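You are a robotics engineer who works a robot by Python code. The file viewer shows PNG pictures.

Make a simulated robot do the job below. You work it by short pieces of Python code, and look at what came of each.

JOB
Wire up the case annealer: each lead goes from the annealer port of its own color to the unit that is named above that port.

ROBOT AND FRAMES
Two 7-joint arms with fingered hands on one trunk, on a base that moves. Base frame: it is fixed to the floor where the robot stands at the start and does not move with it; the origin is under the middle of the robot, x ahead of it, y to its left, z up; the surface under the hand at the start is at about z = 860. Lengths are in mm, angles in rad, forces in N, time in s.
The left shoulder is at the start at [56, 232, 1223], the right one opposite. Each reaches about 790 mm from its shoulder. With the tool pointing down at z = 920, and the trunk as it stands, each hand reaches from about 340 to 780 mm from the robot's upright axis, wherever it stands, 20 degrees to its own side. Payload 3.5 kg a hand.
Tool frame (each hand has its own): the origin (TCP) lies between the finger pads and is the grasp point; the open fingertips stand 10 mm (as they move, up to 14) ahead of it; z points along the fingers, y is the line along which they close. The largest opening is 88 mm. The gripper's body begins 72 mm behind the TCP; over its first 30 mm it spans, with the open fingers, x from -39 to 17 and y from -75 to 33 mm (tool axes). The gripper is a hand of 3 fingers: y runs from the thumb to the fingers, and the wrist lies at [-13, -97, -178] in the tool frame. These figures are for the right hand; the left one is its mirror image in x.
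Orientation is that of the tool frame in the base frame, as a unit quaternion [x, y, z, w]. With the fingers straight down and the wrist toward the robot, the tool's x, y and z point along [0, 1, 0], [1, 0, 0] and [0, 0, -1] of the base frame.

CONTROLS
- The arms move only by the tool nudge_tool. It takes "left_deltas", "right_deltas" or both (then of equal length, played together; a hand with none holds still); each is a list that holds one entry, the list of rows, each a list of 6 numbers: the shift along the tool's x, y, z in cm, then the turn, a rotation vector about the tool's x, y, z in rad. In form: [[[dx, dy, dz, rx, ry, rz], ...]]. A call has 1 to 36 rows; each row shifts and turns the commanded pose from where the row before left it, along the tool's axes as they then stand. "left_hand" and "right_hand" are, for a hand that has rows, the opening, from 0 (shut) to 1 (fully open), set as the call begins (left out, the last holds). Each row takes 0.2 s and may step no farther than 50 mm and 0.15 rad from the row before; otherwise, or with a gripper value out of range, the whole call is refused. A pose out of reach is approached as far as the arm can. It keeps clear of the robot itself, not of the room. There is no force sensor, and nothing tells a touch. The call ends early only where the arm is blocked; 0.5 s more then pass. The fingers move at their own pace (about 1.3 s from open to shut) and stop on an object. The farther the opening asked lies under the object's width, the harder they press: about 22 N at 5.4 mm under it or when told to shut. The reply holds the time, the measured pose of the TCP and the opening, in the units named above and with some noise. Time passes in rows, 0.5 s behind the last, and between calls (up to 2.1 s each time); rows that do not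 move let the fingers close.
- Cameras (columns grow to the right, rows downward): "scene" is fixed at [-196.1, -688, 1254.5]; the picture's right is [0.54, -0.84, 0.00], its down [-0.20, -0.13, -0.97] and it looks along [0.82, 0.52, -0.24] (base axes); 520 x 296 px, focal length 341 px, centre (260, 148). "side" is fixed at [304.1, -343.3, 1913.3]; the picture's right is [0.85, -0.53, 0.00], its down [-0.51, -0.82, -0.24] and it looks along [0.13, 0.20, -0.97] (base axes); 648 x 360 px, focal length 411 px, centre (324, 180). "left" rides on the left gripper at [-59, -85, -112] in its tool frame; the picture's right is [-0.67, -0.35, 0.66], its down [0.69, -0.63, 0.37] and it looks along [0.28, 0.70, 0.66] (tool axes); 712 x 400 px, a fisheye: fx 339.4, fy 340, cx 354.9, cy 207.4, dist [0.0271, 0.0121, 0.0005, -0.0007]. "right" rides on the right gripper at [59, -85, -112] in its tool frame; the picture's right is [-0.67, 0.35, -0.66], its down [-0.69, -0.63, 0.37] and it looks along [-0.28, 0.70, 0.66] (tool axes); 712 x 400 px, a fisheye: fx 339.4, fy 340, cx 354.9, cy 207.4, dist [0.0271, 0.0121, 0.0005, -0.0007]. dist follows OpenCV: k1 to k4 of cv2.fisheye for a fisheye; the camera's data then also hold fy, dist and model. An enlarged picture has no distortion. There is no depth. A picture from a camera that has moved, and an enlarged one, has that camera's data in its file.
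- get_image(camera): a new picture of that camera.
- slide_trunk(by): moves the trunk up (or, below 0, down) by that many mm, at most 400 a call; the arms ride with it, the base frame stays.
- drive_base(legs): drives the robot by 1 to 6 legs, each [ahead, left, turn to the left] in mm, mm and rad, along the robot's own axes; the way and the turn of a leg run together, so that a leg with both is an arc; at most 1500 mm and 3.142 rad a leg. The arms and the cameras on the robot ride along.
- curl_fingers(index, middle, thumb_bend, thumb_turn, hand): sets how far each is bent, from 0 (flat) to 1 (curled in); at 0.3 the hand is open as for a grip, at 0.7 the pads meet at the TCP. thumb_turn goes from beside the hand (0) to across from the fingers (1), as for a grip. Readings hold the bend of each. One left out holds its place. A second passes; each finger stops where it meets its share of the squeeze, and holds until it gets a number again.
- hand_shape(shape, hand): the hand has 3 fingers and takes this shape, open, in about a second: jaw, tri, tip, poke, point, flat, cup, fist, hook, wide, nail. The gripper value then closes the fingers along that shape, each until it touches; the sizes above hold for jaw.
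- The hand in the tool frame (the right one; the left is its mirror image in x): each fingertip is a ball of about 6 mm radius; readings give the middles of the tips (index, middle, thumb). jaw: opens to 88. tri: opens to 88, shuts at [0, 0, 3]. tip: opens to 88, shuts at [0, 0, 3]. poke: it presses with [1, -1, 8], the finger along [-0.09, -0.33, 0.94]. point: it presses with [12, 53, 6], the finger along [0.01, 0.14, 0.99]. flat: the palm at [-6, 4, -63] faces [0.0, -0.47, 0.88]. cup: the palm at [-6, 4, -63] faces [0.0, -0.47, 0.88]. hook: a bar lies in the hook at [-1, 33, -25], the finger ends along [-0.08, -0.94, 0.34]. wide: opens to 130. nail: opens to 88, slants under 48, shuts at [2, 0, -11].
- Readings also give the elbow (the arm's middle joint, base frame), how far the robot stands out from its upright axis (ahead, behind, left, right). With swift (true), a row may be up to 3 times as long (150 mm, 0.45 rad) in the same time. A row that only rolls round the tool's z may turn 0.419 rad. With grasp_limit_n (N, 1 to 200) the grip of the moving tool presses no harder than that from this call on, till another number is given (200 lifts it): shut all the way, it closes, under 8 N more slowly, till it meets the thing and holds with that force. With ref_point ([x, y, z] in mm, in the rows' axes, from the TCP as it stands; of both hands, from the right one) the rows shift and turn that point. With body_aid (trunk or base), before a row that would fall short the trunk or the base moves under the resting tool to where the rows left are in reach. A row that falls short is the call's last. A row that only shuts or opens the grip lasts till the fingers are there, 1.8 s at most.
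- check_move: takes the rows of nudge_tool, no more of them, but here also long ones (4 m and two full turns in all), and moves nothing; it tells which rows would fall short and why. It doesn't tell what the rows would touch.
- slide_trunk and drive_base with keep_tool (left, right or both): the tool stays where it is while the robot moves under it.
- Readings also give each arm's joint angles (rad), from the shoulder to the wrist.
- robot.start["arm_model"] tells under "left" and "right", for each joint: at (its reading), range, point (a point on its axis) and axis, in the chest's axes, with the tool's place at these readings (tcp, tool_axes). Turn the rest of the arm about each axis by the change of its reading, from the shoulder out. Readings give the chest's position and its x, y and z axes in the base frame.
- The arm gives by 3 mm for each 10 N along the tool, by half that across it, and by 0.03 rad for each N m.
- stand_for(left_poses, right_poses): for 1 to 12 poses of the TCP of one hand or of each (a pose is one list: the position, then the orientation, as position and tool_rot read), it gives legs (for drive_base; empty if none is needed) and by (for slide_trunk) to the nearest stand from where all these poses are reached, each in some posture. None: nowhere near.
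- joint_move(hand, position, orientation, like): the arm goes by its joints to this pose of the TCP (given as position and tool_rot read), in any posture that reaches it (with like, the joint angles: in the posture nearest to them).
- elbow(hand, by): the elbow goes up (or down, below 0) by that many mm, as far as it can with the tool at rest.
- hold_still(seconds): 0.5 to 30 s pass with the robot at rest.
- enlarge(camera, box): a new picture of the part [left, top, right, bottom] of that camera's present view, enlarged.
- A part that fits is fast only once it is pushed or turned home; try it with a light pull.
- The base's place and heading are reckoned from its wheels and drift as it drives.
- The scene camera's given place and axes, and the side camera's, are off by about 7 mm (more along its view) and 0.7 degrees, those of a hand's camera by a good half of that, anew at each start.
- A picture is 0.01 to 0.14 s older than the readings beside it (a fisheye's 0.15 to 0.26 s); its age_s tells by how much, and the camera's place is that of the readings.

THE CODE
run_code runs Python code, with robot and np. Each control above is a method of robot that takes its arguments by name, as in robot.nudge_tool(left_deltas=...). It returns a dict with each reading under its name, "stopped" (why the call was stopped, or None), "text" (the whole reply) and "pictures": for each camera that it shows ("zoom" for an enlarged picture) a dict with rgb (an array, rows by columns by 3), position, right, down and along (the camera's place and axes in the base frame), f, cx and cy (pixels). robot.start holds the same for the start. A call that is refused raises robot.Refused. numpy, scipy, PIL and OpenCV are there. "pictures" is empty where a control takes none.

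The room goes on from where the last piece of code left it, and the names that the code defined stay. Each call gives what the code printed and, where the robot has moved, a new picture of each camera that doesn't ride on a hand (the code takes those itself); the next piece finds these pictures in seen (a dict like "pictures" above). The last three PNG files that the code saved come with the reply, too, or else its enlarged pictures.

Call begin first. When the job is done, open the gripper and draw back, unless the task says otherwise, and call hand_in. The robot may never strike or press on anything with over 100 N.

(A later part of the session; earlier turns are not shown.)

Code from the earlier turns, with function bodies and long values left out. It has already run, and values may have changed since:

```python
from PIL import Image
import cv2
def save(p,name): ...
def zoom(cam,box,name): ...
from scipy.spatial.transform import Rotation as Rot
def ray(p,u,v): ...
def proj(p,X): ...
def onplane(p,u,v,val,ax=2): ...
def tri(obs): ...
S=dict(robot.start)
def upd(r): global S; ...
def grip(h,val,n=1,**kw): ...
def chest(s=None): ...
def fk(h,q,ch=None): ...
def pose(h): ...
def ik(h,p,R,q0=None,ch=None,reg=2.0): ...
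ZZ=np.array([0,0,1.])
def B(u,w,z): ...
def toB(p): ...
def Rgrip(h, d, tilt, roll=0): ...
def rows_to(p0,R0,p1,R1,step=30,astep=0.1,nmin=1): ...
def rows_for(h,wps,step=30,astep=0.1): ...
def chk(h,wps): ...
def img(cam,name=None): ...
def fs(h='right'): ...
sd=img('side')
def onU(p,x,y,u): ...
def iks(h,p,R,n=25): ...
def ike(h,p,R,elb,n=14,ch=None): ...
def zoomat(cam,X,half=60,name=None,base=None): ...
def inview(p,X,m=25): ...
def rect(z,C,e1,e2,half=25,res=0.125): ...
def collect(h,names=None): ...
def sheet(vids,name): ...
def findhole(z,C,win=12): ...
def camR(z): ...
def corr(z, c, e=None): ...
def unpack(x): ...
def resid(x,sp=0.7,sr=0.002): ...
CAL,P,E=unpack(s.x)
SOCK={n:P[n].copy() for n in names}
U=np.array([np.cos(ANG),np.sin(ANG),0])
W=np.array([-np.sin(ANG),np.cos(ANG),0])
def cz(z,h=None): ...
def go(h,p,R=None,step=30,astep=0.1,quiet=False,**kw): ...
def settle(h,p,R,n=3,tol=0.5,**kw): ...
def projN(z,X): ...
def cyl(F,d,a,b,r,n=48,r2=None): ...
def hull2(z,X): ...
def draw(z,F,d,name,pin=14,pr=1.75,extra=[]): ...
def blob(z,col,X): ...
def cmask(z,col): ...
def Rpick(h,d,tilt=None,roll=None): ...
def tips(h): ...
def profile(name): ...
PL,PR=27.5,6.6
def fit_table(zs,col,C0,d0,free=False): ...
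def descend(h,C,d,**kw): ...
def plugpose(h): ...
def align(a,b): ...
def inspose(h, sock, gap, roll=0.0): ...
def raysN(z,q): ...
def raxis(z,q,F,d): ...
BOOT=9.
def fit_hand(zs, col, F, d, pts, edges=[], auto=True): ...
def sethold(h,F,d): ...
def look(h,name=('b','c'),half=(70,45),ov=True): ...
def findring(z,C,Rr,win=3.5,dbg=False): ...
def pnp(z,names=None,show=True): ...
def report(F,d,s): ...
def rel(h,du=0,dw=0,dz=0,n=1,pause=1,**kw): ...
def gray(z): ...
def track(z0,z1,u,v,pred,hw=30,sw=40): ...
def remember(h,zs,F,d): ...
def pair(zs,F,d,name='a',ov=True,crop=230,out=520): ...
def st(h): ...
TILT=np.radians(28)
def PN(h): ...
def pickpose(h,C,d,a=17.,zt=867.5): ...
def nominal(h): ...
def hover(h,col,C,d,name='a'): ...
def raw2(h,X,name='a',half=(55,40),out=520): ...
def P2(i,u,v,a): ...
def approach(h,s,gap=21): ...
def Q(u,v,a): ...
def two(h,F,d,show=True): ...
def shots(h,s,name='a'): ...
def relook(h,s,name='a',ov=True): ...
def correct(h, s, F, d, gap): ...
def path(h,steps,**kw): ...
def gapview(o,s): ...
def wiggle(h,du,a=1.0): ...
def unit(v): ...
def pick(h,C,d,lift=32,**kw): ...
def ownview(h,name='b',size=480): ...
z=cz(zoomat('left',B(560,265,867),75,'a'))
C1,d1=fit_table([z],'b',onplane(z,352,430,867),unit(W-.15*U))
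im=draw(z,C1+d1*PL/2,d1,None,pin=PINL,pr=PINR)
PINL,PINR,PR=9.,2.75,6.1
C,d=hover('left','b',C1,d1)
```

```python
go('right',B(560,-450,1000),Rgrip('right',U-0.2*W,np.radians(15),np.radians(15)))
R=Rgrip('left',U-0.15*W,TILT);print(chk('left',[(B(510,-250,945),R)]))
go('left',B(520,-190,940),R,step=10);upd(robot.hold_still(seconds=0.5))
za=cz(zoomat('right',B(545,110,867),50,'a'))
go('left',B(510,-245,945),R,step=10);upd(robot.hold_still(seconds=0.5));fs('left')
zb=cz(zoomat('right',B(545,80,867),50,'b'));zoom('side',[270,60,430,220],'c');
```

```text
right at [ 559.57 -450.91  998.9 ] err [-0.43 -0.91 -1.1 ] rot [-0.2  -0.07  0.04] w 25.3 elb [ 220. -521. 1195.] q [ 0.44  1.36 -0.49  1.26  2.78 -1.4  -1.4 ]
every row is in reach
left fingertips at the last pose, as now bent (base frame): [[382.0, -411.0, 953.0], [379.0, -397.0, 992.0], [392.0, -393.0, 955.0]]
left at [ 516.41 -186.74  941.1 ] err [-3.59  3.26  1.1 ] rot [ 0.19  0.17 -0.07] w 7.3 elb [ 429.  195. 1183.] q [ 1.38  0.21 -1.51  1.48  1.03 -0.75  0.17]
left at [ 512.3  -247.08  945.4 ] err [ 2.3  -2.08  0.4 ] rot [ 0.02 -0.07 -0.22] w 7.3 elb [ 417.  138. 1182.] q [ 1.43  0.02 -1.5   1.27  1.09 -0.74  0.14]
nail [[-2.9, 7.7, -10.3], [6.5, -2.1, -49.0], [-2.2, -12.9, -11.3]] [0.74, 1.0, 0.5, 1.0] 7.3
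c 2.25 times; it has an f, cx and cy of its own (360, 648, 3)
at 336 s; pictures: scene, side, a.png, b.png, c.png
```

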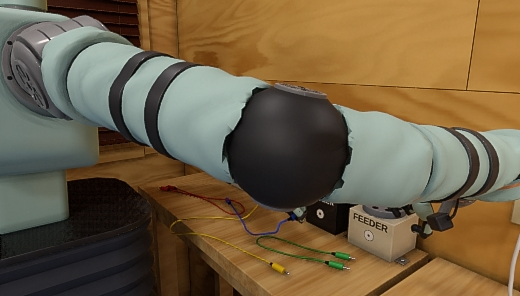

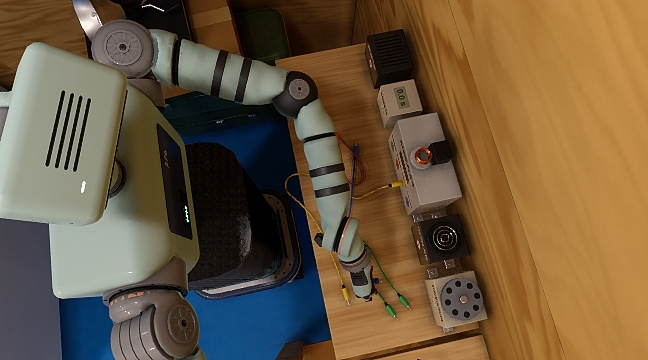

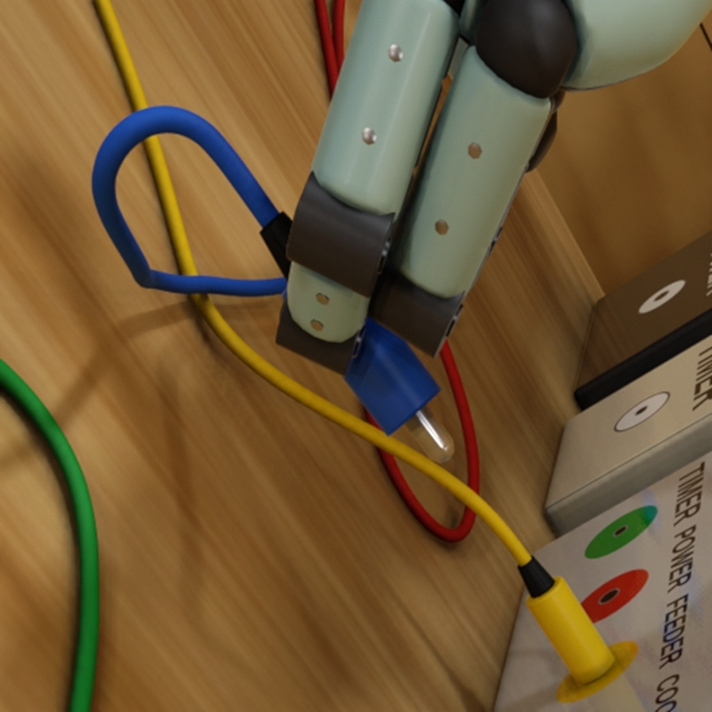

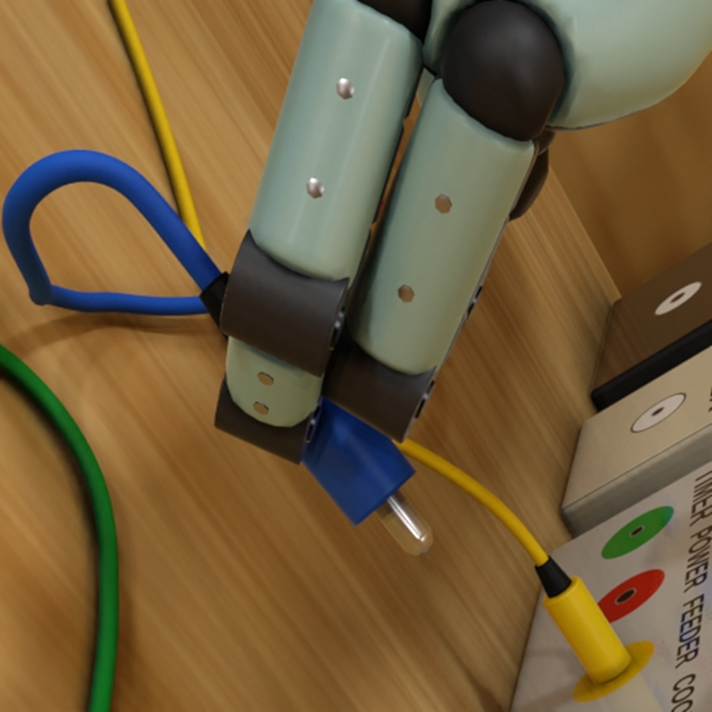

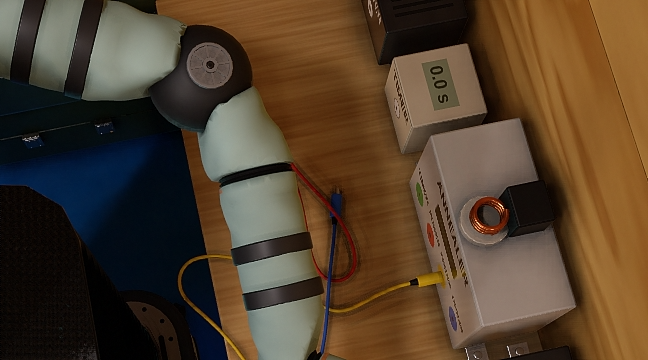

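```python
zoom('side',[325,125,385,185],'a');zoom('scene',[170,175,290,243],'b');
```

```text
a 6.00 times; it has an f, cx and cy of its own (360, 648, 3)
b 4.33 times; it has an f, cx and cy of its own (296, 520, 3)
at 336 s; pictures: a.png, b.png
```

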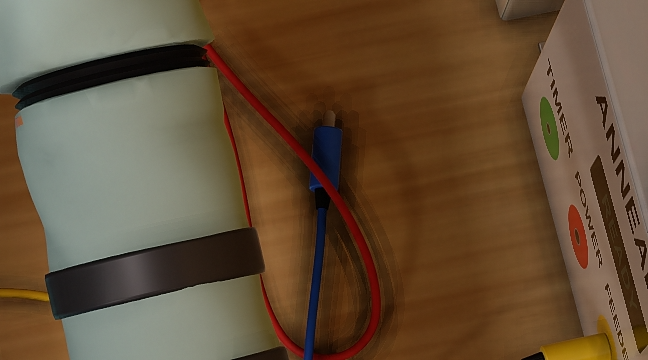

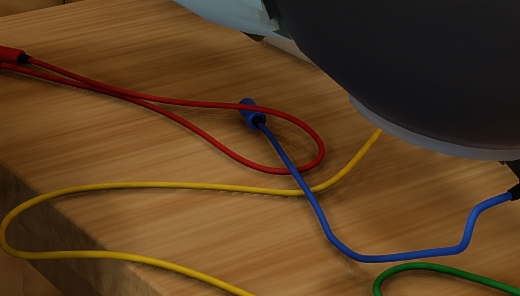

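```python
go('left',B(508,-296,950),R,step=8);upd(robot.hold_still(seconds=0.5));fs('left')
zoom('side',[325,125,385,185],'a');zoom('scene',[170,175,290,243],'b');
```

```text
left at [ 508.23 -295.82  945.7 ] err [ 0.23  0.18 -4.3 ] rot [0.25 0.09 0.2 ] w 7.3 elb [ 393.   86. 1184.] q [ 1.47 -0.17 -1.48  1.01  1.18 -0.71  0.02]
nail [[-2.9, 7.7, -10.3], [6.5, -2.1, -49.0], [-2.2, -12.9, -11.3]] [0.74, 1.0, 0.5, 1.0] 7.3
a 6.00 times; it has an f, cx and cy of its own (360, 648, 3)
b 4.33 times; it has an f, cx and cy of its own (296, 520, 3)
at 338 s; pictures: scene, side, a.png, b.png
```

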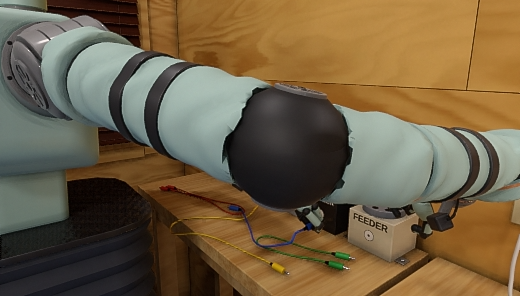

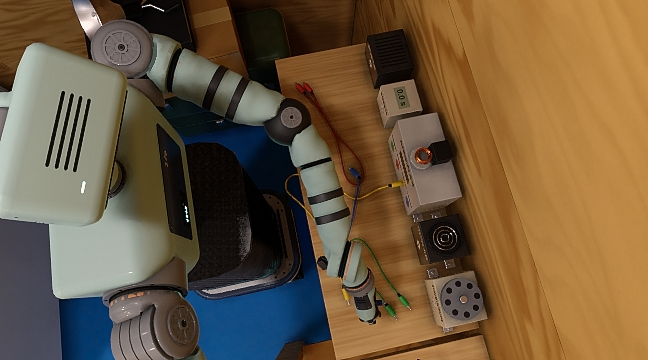

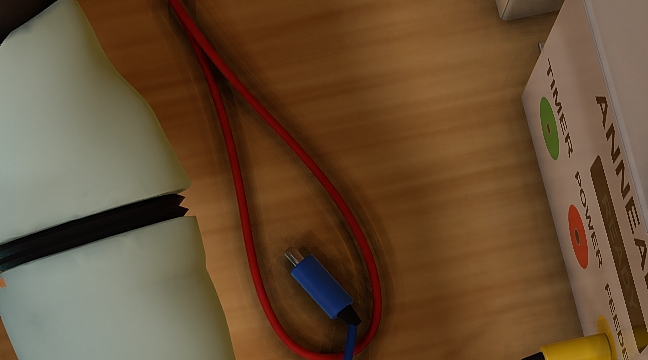

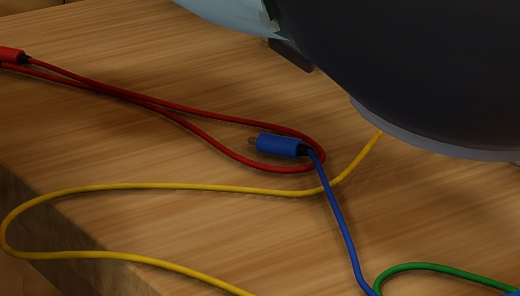

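```python
go('left',B(560,-215,930),Rgrip('left',U,TILT),step=15)
grip('left',0.0,n=3,grasp_limit_n=20)
def observer(o,s,dw=175,u=600,z=935,yaw=0.1,tilt=15,roll=20):
    sg=1 if o=='left' else -1
    p=B(u,SOCK[s]@W+sg*dw,z);R=Rgrip(o,U+sg*yaw*W,np.radians(tilt),np.radians(-sg*roll));return go(o,p,R)
observer('right','cooler')
zs=approach('left','cooler',24)
```

```text
left at [ 559.14 -214.07  930.5 ] err [-0.86  0.93  0.5 ] rot [-0.02  0.04  0.06] w 7.3 elb [ 421.  155. 1174.] q [ 1.39  0.07 -1.49  1.21  1.03 -0.74  0.21]
right at [ 598.58 -358.71  934.6 ] err [-1.42  1.44 -0.4 ] rot [0.38 0.2  0.24] w 25.3 elb [ 266. -477. 1114.] q [ 0.52  1.01 -0.42  1.15  2.56 -1.45 -1.36]
left at [ 613.9  -185.31  888.2 ] err [ 0.32  0.14 -2.63] rot [0.07 0.17 0.08] w 5.8 elb [ 418.  153. 1163.] q [ 1.36  0.04 -1.55  0.95  1.25 -0.53 -0.18]
nail [[-2.8, 7.7, -10.2], [6.5, -2.1, -49.0], [-2.0, -12.1, -11.3]] [0.74, 1.0, 0.5, 1.0] 5.8
pnp: no hole
pnp ['cooler'] [-0.13  0.28  0.62] [ 0.06 -0.05  0.03]
0 boot end [407.47 175.1 ] tip [291.87 466.72]
1 boot end [881.67  95.8 ] tip [1091.49  408.81]
at 345 s; pictures: scene, side, a.png
```

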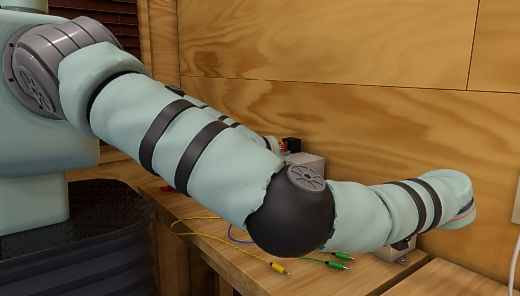

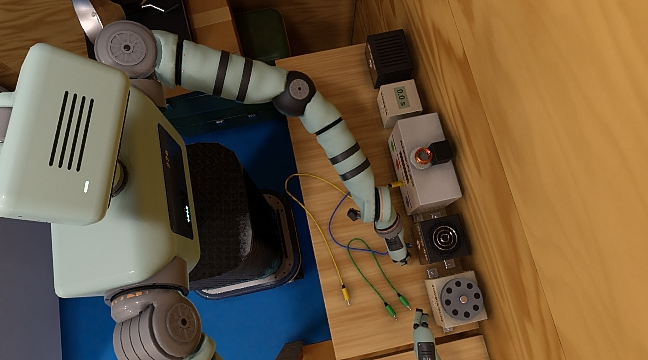

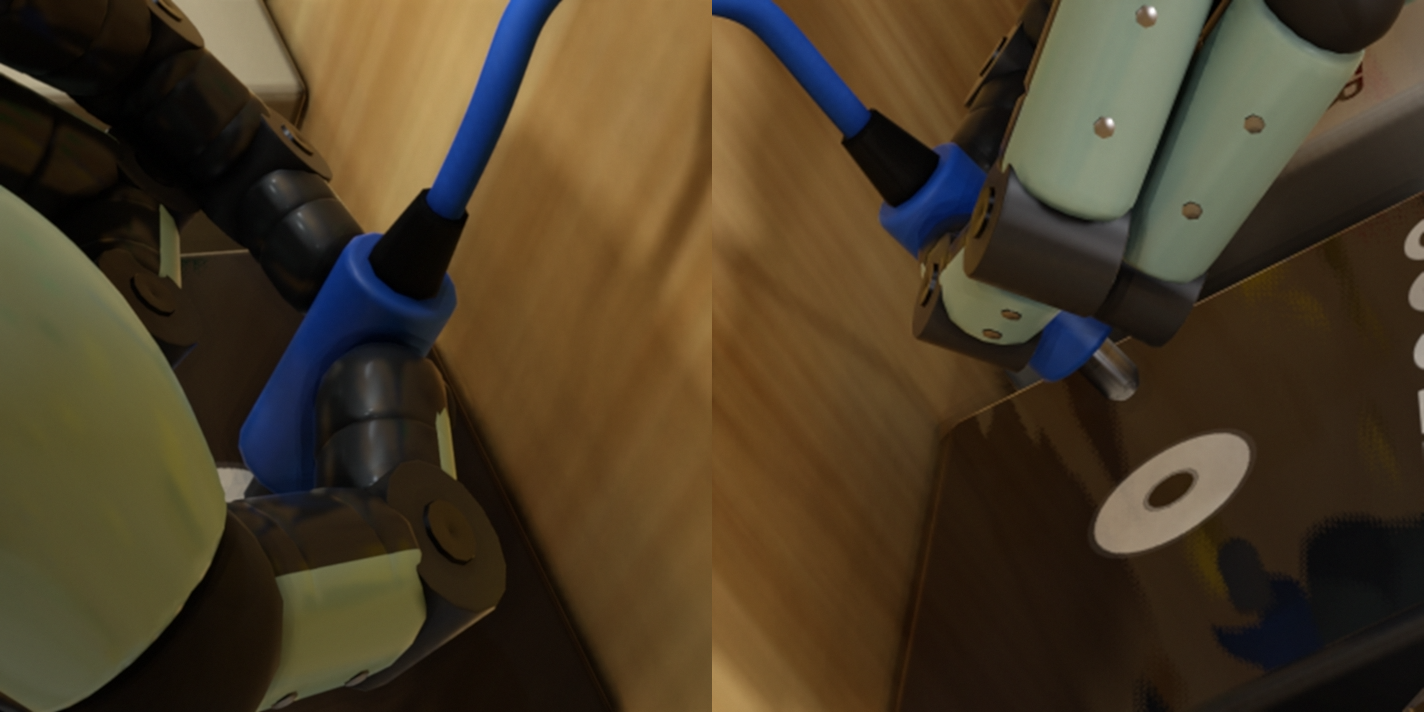

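```python
def E_(u,v,r=None): return (int(u>=712),u%712,v,r or PR)
F,d=fit_hand(zs,'b',*plugpose('left'),[Q(447,203,-PL-BOOT),Q(857,123,-PL-BOOT),Q(1125,387,PINL)],[E_(312,305),E_(246,425),E_(447,326),E_(893,234),E_(975,163),E_(1036,372),E_(1106,322)])
sethold('left',F,d);report(F,d,'cooler');pair(zs,F,d,'a',crop=280)
```

```text
fit F [ 625.13 -183.37  899.31] d [0.99 0.01 0.17] res [ 0.08 -1.73  1.2  -1.26 -1.53  3.46  0.22 -1.6   3.37  0.9   0.38 -3.27 -6.81] [(0, 153), (1, 29), (1, 27)]
hold (array([14.95, -2.2 , -4.64]), array([ 0.95, -0.01,  0.31])) pitch 18.2 yaw -0.4
tip - hole (u,w,z) [-13.41   1.85   0.78] yaw,pitch deg [0.52 9.65] gap 22.3
at 345 s; pictures: a.png
```

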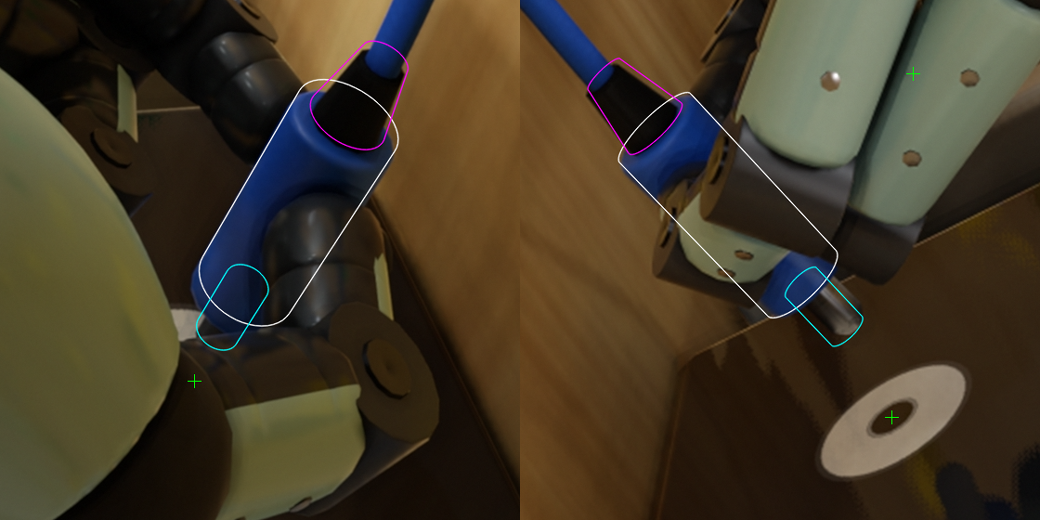

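```python
def regown(h,s,gaps=(50,44,38)):
    es=[]
    for g in gaps:
        p,R=inspose(h,s,g);go(h,p,R,step=8,quiet=True);upd(robot.hold_still(seconds=0.6))
        F,d=plugpose(h);z=cz(zoomat(h,F+12*d,90));z2=pnp(z)
        if z2 is not z:
            X=SOCK[s];es.append((proj(z2,X)-proj(z,X))/z['f']*((X-z['position'])@z['along']))
    print('image shifts mm',np.array(es));return z2
z=regown('left','cooler');draw(z,*plugpose('left'),'a',extra=SOCK.values(),pin=PINL,pr=PINR);
```

```text
pnp: no hole
pnp: no hole
pnp: no hole
image shifts mm []
at 350 s; pictures: scene, side, a.png
```

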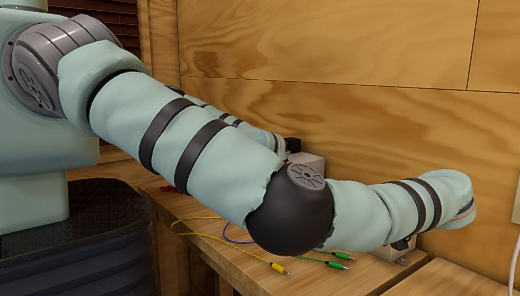

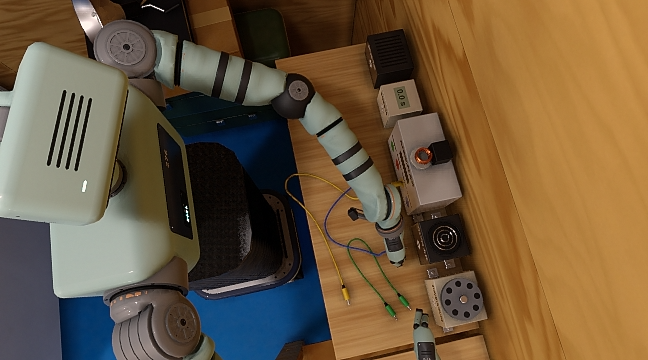

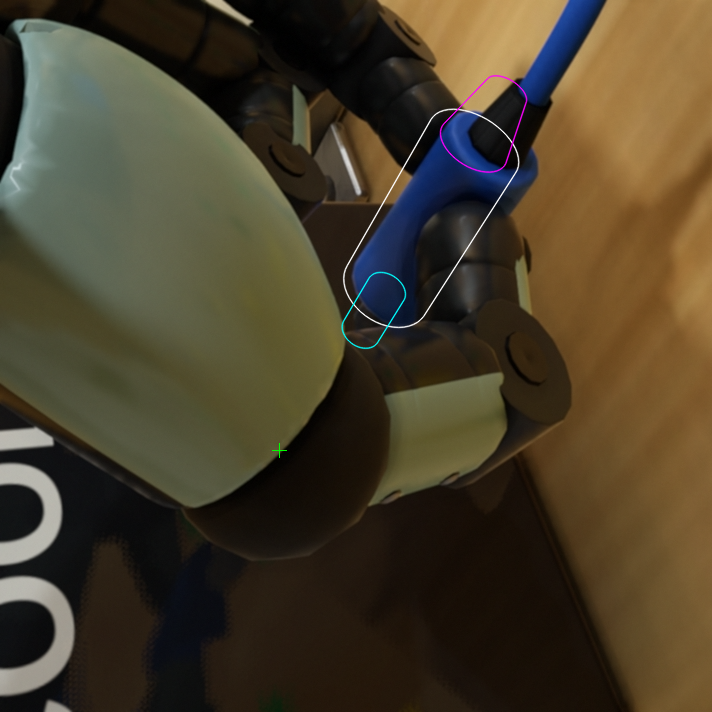

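```python
zs=approach('left','cooler',15)
zt=robot.enlarge(camera='side',box=[int(v) for v in np.r_[proj(sd,SOCK['cooler'])-[28,16],proj(sd,SOCK['cooler'])+[28,16]]]);print(zt['text']);save(zt['pictures']['zoom'],'b.png')
```

```text
left at [ 620.68 -187.84  892.6 ] err [ 1.03 -0.59  1.64] rot [ 0.2  -0.12 -0.08] w 5.2 elb [ 406.  125. 1158.] q [ 1.36 -0.05 -1.44  0.68  1.78 -0.66 -0.64]
nail [[-2.8, 7.7, -10.2], [6.5, -2.1, -49.0], [-2.0, -12.1, -11.3]] [0.74, 1.0, 0.5, 1.0] 5.2
pnp: no hole
pnp ['cooler'] [-0.05  0.22  0.58] [ 0.05 -0.05  0.02]
0 boot end [449.44 173.56] tip [271.18 461.19]
1 boot end [884.49  93.91] tip [1088.92  401.97]
11.25 times; it has an f, cx and cy of its own
at 353 s; pictures: scene, side, a.png, b.png
```

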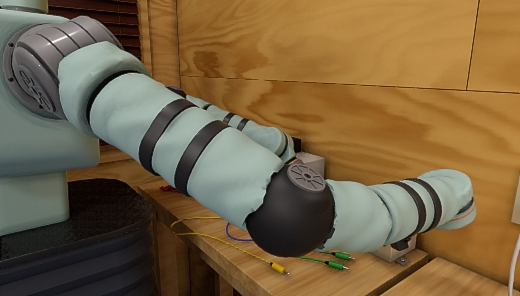

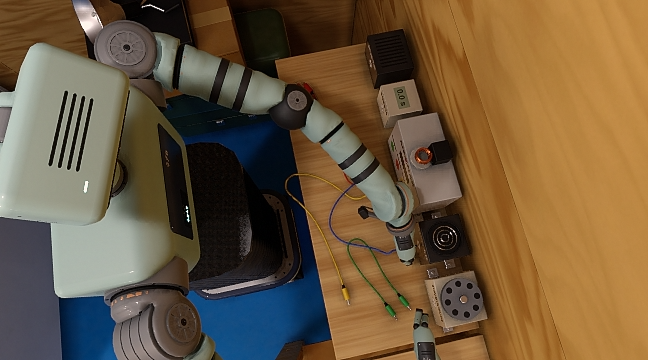

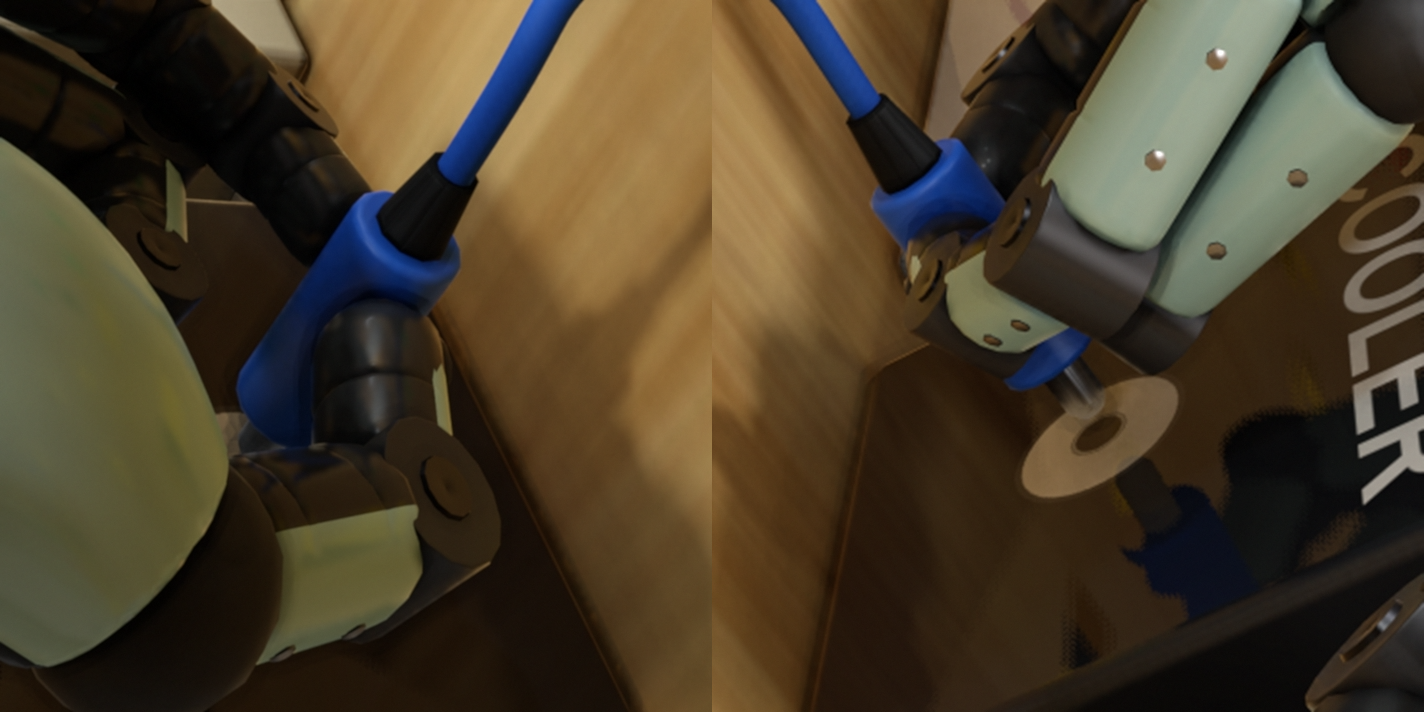

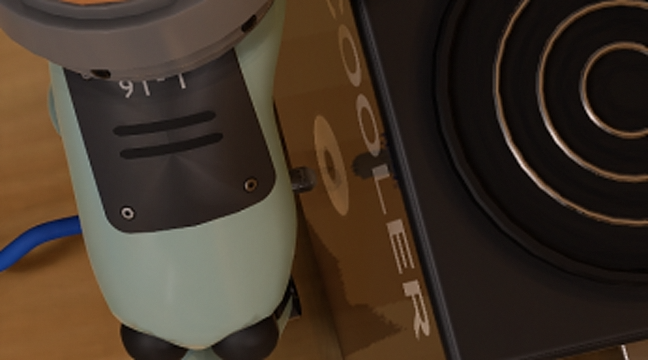

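```python
def pinreg(z,s,u,v):
    z=dict(z);c=proj(z,SOCK[s]);z['cx']+=u-c[0];z['cy']+=v-c[1];return z
def top(s,name='b',c=None):
    c=proj(sd,SOCK[s]-8*U);z=robot.enlarge(camera='side',box=[int(v) for v in np.r_[c-[21,12],c+[21,12]]])['pictures']['zoom'];save(z,name+'.png');return z
z3=pinreg(zt['pictures']['zoom'],'cooler',331,164)
pts=[Q(457,170,-PL-BOOT),Q(864,106,-PL-BOOT),Q(1086,405,PINL)];ed=[E_(310,268),E_(243,378),E_(447,290),E_(884,222),E_(975,165),E_(1061,392,2.75),E_(1097,382,2.75)]
F,d=fit_hand(zs,'b',*plugpose('left'),pts,ed);report(F,d,'cooler')
F,d=fit_hand(zs+[z3],'b',F,d,pts+[(2,314,177,PINL)]*2,ed,auto=False);report(F,d,'cooler')
sethold('left',F,d);remember('left',zs,F,d);pair(zs,F,d,'a',crop=280)
```

```text
fit F [ 633.2  -188.62  901.84] d [ 1.   -0.02  0.06] res [ 0.91 -3.32  0.93  0.12  2.74  0.85  1.08 -2.53  3.18  1.12 -1.28 -3.95 -2.77] [(0, 135), (0, 17), (1, 34), (1, 56)]
tip - hole (u,w,z) [-5.23 -3.63  2.38] yaw,pitch deg [-0.97  3.71] gap 14.2
fit F [ 633.49 -187.69  901.62] d [1.   0.01 0.06] res [ 0.87 -2.61  1.06  1.07  2.66 -0.09  0.07  1.58  0.07  1.58  3.65  1.72  1.3   0.82 -0.94 -3.29 -3.4 ] []
tip - hole (u,w,z) [-4.94 -2.47  2.13] yaw,pitch deg [0.48 3.58] gap 13.9
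hold (array([14.89, -0.76, -4.77]), array([ 0.97, -0.02,  0.25])) pitch 14.8 yaw -1.0
at 353 s; pictures: a.png
```

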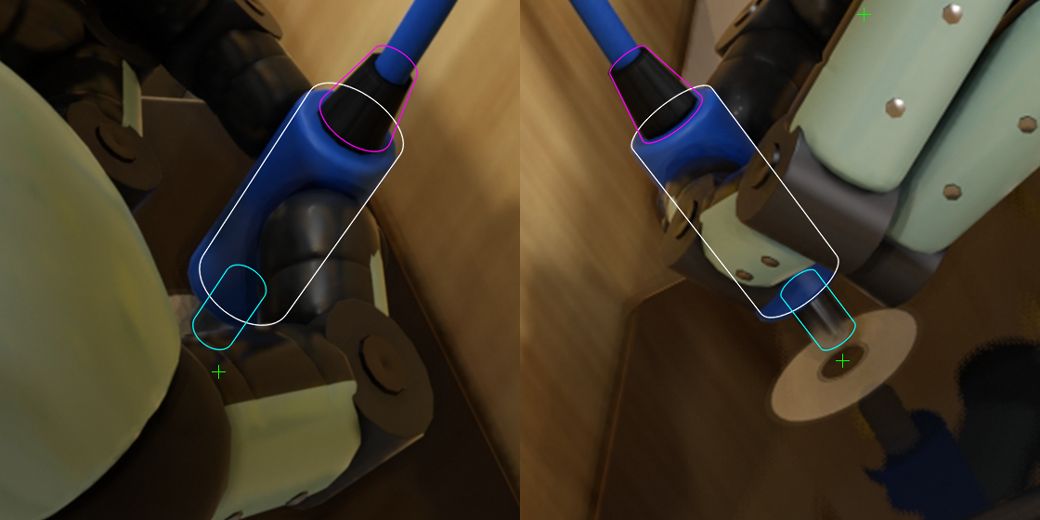

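```python
def check(h,s,name='a',half=34):
    o='left' if h=='right' else 'right';upd(robot.hold_still(seconds=0.5))
    z=pnp(cz(zoomat(o,SOCK[s]-14*U,half)),None,False);im=np.asarray(z['rgb']).astype(np.uint8).copy()
    # dotted guide: outline of a pin lying on the socket's axis
    for a in np.arange(-26,1,2.):
        X=SOCK[s]+a*U;v=unit(np.cross(X-z['position'],U))
        for sg in(1,-1): cv2.circle(im,tuple(np.round(proj(z,X+sg*PINR*v)).astype(int).tolist()),1,(0,255,0),-1)
    c=np.clip(proj(z,SOCK[s]-10*U),220,492).astype(int);im=im[c[1]-220:c[1]+220,c[0]-220:c[0]+220]
    t=top(s,'_t');ti=np.asarray(t['rgb']).astype(np.uint8)[:,104:544];ti=np.vstack([ti,np.zeros((80,440,3),np.uint8)])
    ti=(255*(ti/255.)**.7).astype(np.uint8)
    Image.fromarray(np.hstack([im,ti])).save(name+'.png');import os;os.remove('_t.png');print('top px/mm',round(t['f']/1040,2));return z,t
rel('left',3,2.5,-2.1,n=2);st('left');check('left','cooler');
```

```text
tcp [ 622.52 -187.07  890.7 ] plug by readings [array([ 635.18, -186.41,  899.9 ]), array([1.  , 0.01, 0.06])] w 5.2
top px/mm 5.92
at 354 s; pictures: scene, side, a.png
```

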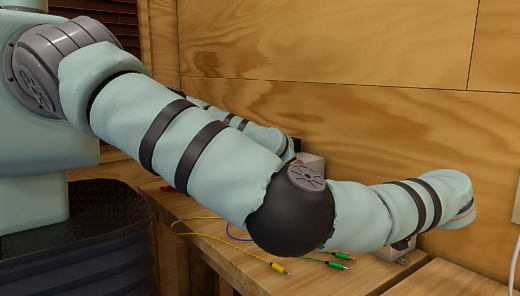

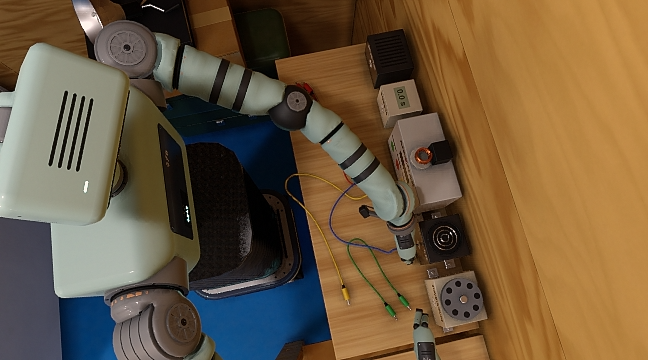

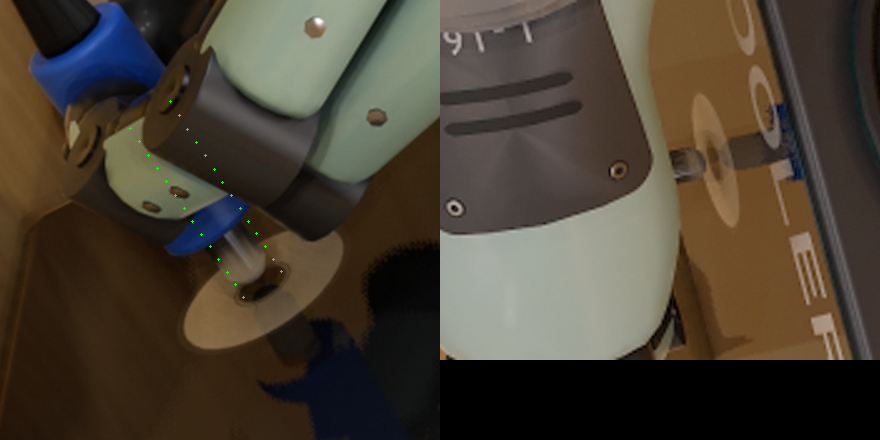

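```python
path('left',[(0.5,0,.6),(1.5,0,0),(1.5,0,0),(1.5,0,.3),(1.5,0,.4),(0,0,0)]);st('left');check('left','cooler');fs('left')
```

```text
tcp [ 628.72 -186.83  892.8 ] plug by readings [array([ 641.36, -186.21,  902.02]), array([1.  , 0.01, 0.06])] w 4.9
top px/mm 5.92
nail [[-2.7, 8.4, -9.4], [6.1, -2.4, -50.4], [-3.0, -12.2, -11.0]] [0.74, 1.0, 0.5, 1.0] 5.2
at 356 s; pictures: scene, side, a.png
```

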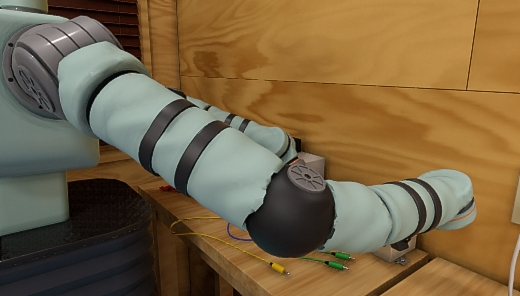

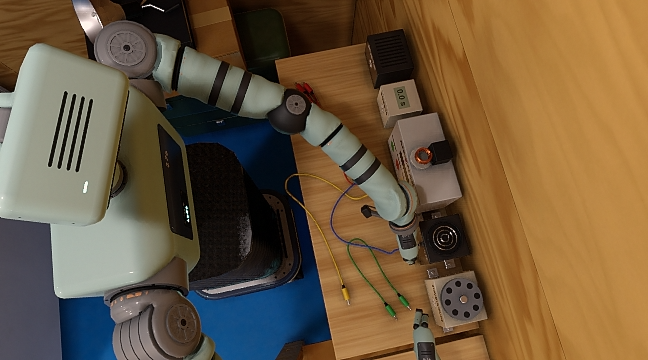

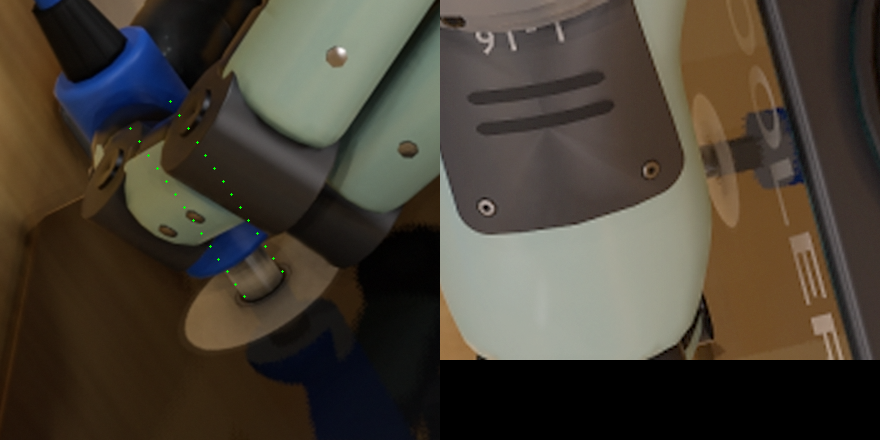

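```python
def lean(h,deg,n=6):
    rv=Rot.from_matrix(Rgrip(h,U,0.3).T@Rgrip(h,U,0.3+np.radians(deg))).as_rotvec()/n
    t=np.array(S[h+'_fingertips']);pn=(t[0]+t[2])/2
    upd(robot.nudge_tool(**{h+'_deltas':[[[0,0,0]+[float(x) for x in rv]]*n+[[0]*6]]},ref_point=[float(x) for x in pn]))
def pinch(h):
    p,R=pose(h);return toB(p+R@PN(h))
print(pinch('left'));rel('left',1.5,0,0,n=2);print(pinch('left'))
lean('left',9);print(pinch('left'));check('left','cooler','a');fs('left')
wiggle('left',2,.7);print(pinch('left'));wiggle('left',2,.7);print(pinch('left'));check('left','cooler','b');fs('left')
```

```text
[ 621.85 -186.9   902.19]
[ 622.91 -186.5   902.9 ]
[ 623.57 -186.04  902.64]
top px/mm 5.92
nail [[-3.6, 7.9, -10.3], [6.1, -2.4, -50.4], [-3.3, -12.7, -11.1]] [0.74, 1.0, 0.5, 1.0] 5.1
[ 624.65 -186.58  904.25]
[ 625.6  -186.98  904.32]
top px/mm 5.92
nail [[-3.6, 7.9, -10.3], [6.1, -2.4, -50.4], [-3.3, -11.0, -11.5]] [0.74, 1.0, 0.5, 1.0] 5.1
at 365 s; pictures: scene, side, a.png, b.png
```

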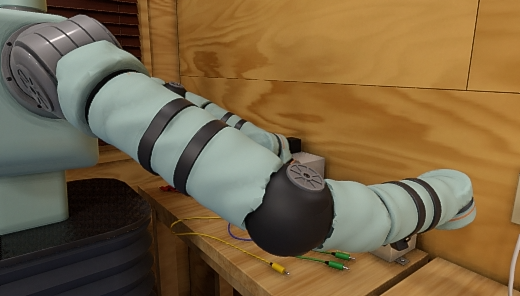

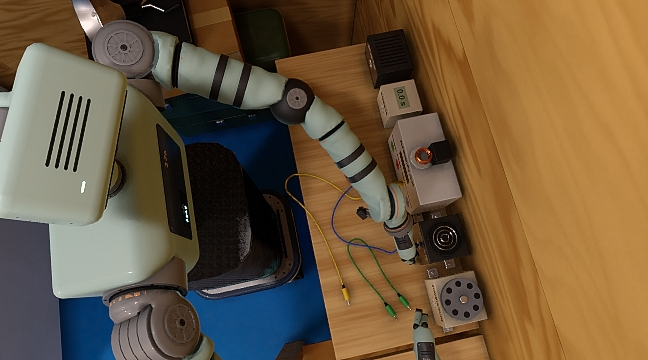

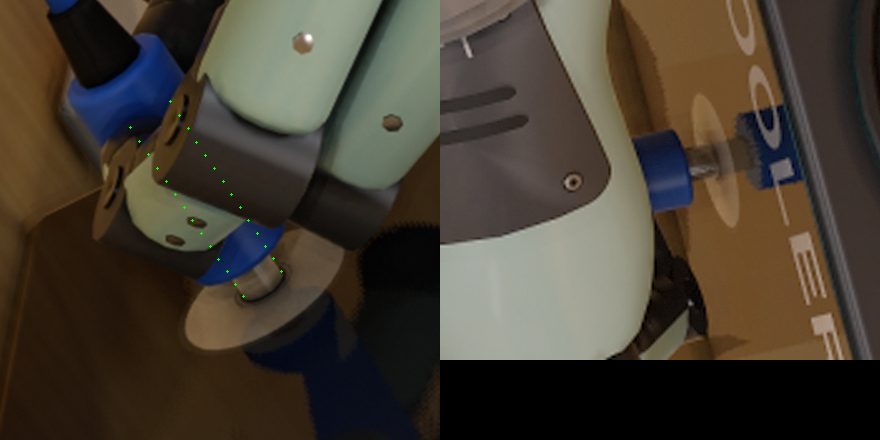

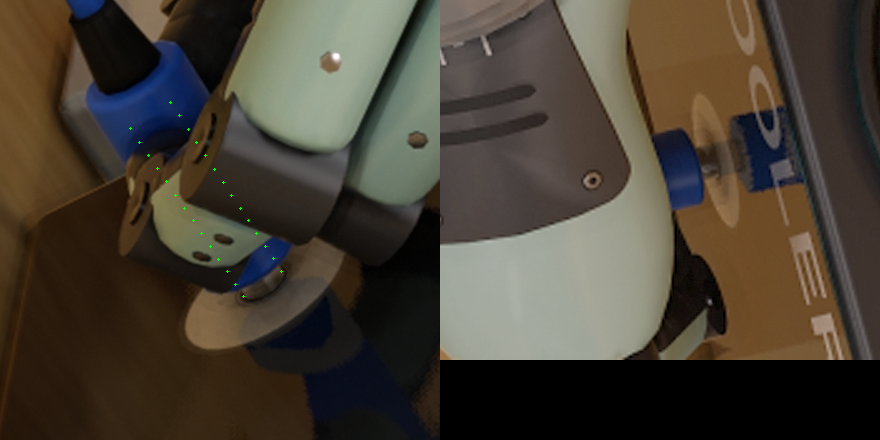

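```python
def topcrop(s):
    upd(robot.hold_still(seconds=0.5));c=proj(sd,SOCK[s]-8*U);t=robot.enlarge(camera='side',box=[int(v) for v in np.r_[c-[21,12],c+[21,12]]])['pictures']['zoom']
    return (255*(np.asarray(t['rgb'])[40:300,230:490]/255.)**.7).astype(np.uint8)
G=[]
for i in range(3):
    rel('left',0,0,-.4,pause=0);wiggle('left',1.7,.7);print(pinch('left'));G.append(topcrop('cooler'))
Image.fromarray(np.hstack(G)).save('b.png');check('left','cooler','a');fs('left')
```

```text
[ 626.71 -187.11  902.42]
[ 631.13 -186.28  902.19]
[ 631.37 -186.63  902.1 ]
top px/mm 5.92
nail [[-3.6, 7.9, -10.3], [6.1, -2.4, -50.4], [-1.2, -12.1, -11.3]] [0.74, 1.0, 0.5, 1.0] 5.4
at 375 s; pictures: scene, side, b.png, a.png
```

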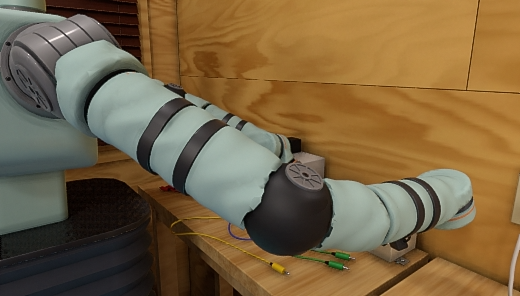

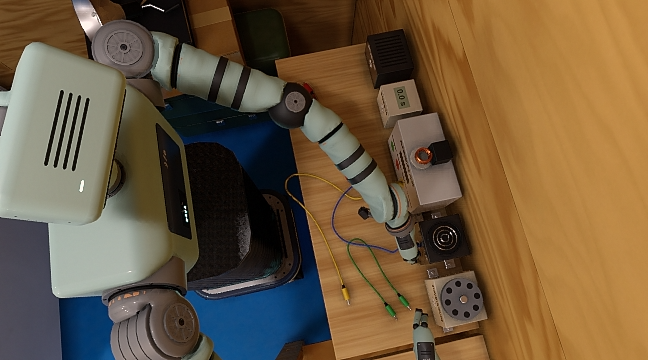

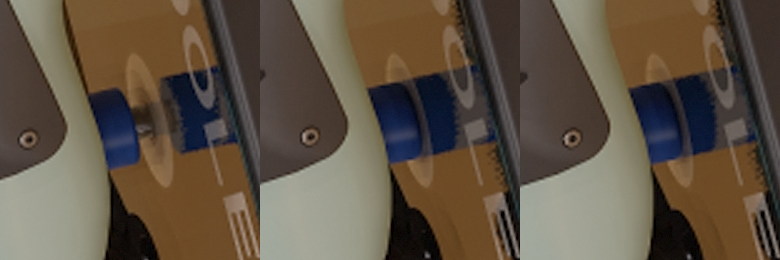

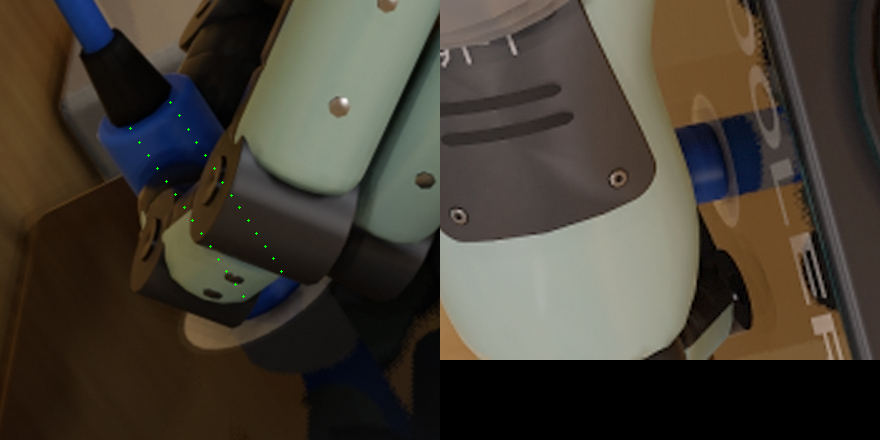

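```python
def release(h,s,back=2.5,name='a'):
    rel(h,-back,0,0,n=2);grip(h,0.0,n=3,grasp_limit_n=3);rel(h,-2.5,0,0,n=3);print(pinch(h))
    grip(h,0.28,n=3,grasp_limit_n=20);rel(h,-20,0,36,n=3);rel(h,-20,0,20,n=2)
    G=topcrop(s);o='left' if h=='right' else 'right'
    z=cz(zoomat(o,SOCK[s]-14*U,40));Image.fromarray(np.hstack([cv2.resize(G,(400,400)),cv2.resize(np.asarray(z['rgb']).astype(np.uint8),(400,400),interpolation=cv2.INTER_AREA)])).save(name+'.png')
release('left','cooler')
go('left',B(540,60,965),Rgrip('left',W+0.1*U,TILT));upd(robot.hold_still(seconds=0.5));pl=cz(img('left','b'),'left')
```

```text
[ 629.71 -185.34  903.69]
left at [542.6   57.66 963.1 ] err [ 2.6  -2.34 -1.9 ] rot [-0.2  -0.08 -0.08] w 25.3 elb [ 436.  275. 1204.] q [ 1.4   0.48 -1.55  1.85  1.44 -2.2   2.22]
at 387 s; pictures: scene, side, a.png, b.png
```

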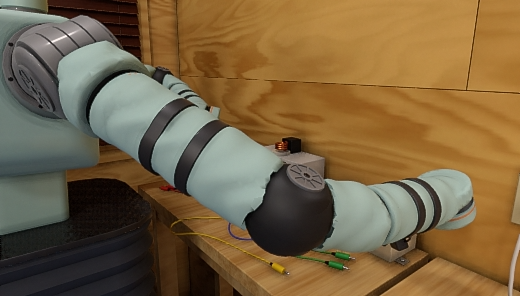

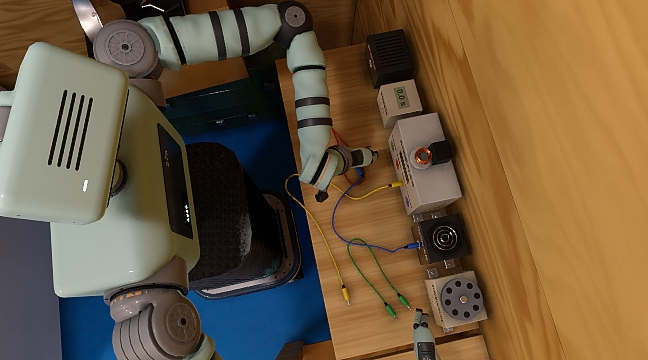

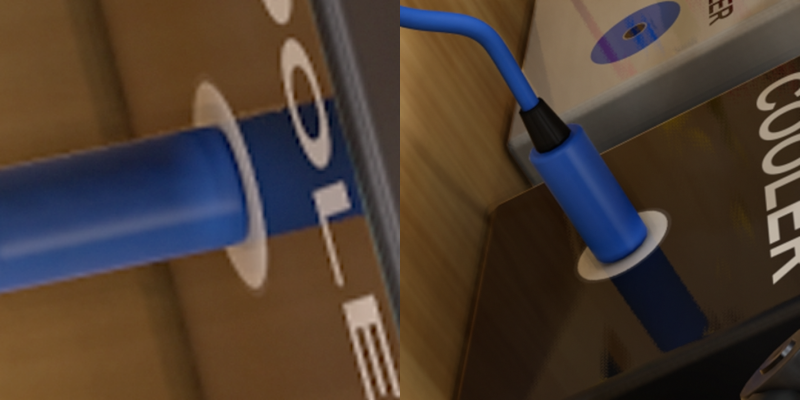

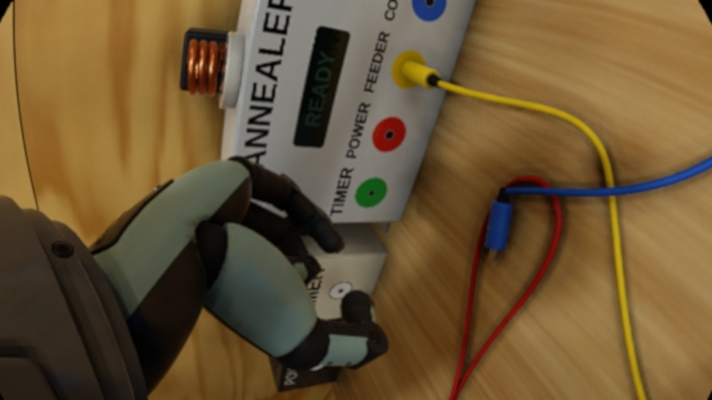

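```python
def topmap(cam,u0,u1,w0,w1,zh=863,name='a',res=.3,half=None,marks=[]):
    X=B((u0+u1)/2,(w0+w1)/2,zh);p=img(cam)
    half=half or int(np.clip(.75*max(u1-u0,w1-w0)*340/np.linalg.norm(X-p['position']),40,195))
    z=zoomat(cam,X,half,None,p);z=cz(z) if cam in CAL else z
    ws=np.arange(w1,w0,-res);us=np.arange(u1,u0,-res);Pw=us[:,None,None]*U+ws[None,:,None]*W+zh*ZZ
    q=projN(z,Pw.reshape(-1,3)).reshape(len(us),len(ws),2).astype(np.float32)
    im=cv2.remap(np.asarray(z['rgb']).astype(np.uint8),q[...,0],q[...,1],cv2.INTER_LINEAR);im=(255*(im/255.)**.8).astype(np.uint8)
    for u in range(int(np.ceil(u0/20))*20,int(u1)+1,20):
        y=int((u1-u)/res);cv2.putText(im,str(u),(2,y+4),0,.4,(255,255,255),1)
        for w in range(int(np.ceil(w0/20))*20,int(w1)+1,20): cv2.drawMarker(im,(int((w1-w)/res),y),(255,255,255),cv2.MARKER_CROSS,5,1)
    for w in range(int(np.ceil(w0/20))*20,int(w1)+1,20): cv2.putText(im,str(w),(int((w1-w)/res)-10,im.shape[0]-4),0,.4,(255,255,255),1)
    Image.fromarray(im).save(name+'.png');return z
z=topmap('left',470,610,-30,130)
```

```text
at 387 s; pictures: a.png
```

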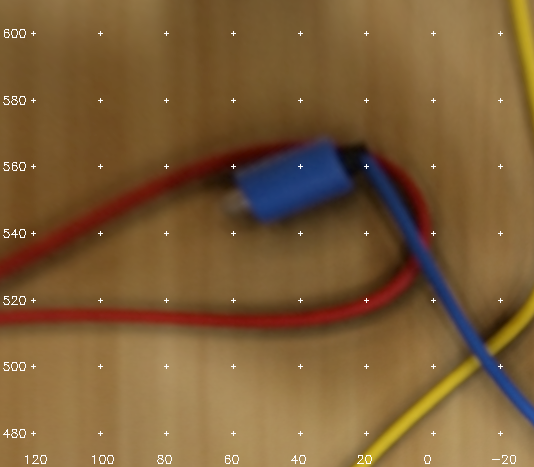

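```python
upd(robot.hand_shape(shape='poke',hand='left'));fs('left')
Rk=Rgrip('left',U+0.3*W,np.radians(5));tipk=np.array(S['left_fingertips'][0]);print(tipk)
def tipto(h,X,R,t,**kw): return go(h,X-R@t,R,**kw)
tipto('left',B(535,88,900),Rk,tipk);tipto('left',B(535,88,880),Rk,tipk,step=5);upd(robot.hold_still(seconds=0.5));print(tips('left'))
img('left','b');z=topmap('left',470,610,-10,130,half=110)
```

```text
poke [[-1.4, 3.1, 2.9], [8.0, -1.9, -38.2], [-9.0, 1.7, -33.0]] [0.71, 0.92, 1.0, 0.94] 0.3
[-1.4  3.1  2.9]
left at [535.36  92.48 903.8 ] err [0.15 1.18 0.79] rot [ 0.07 -0.14  0.21] w 0.3 elb [ 396.  401. 1240.] q [ 1.35  0.94 -1.76  1.83  1.36 -0.42  0.13]
left at [534.09  92.45 883.1 ] err [-1.11  1.15  0.09] rot [ 0.09  0.22 -0.25] w 0.3 elb [ 396.  398. 1226.] q [ 1.31  0.9  -1.76  1.78  1.33 -0.4   0.1 ]
[[532.33  92.68 879.84]
 [537.43  97.19 923.32]
 [526.33  93.2  917.81]]
at 394 s; pictures: scene, side, b.png, a.png
```

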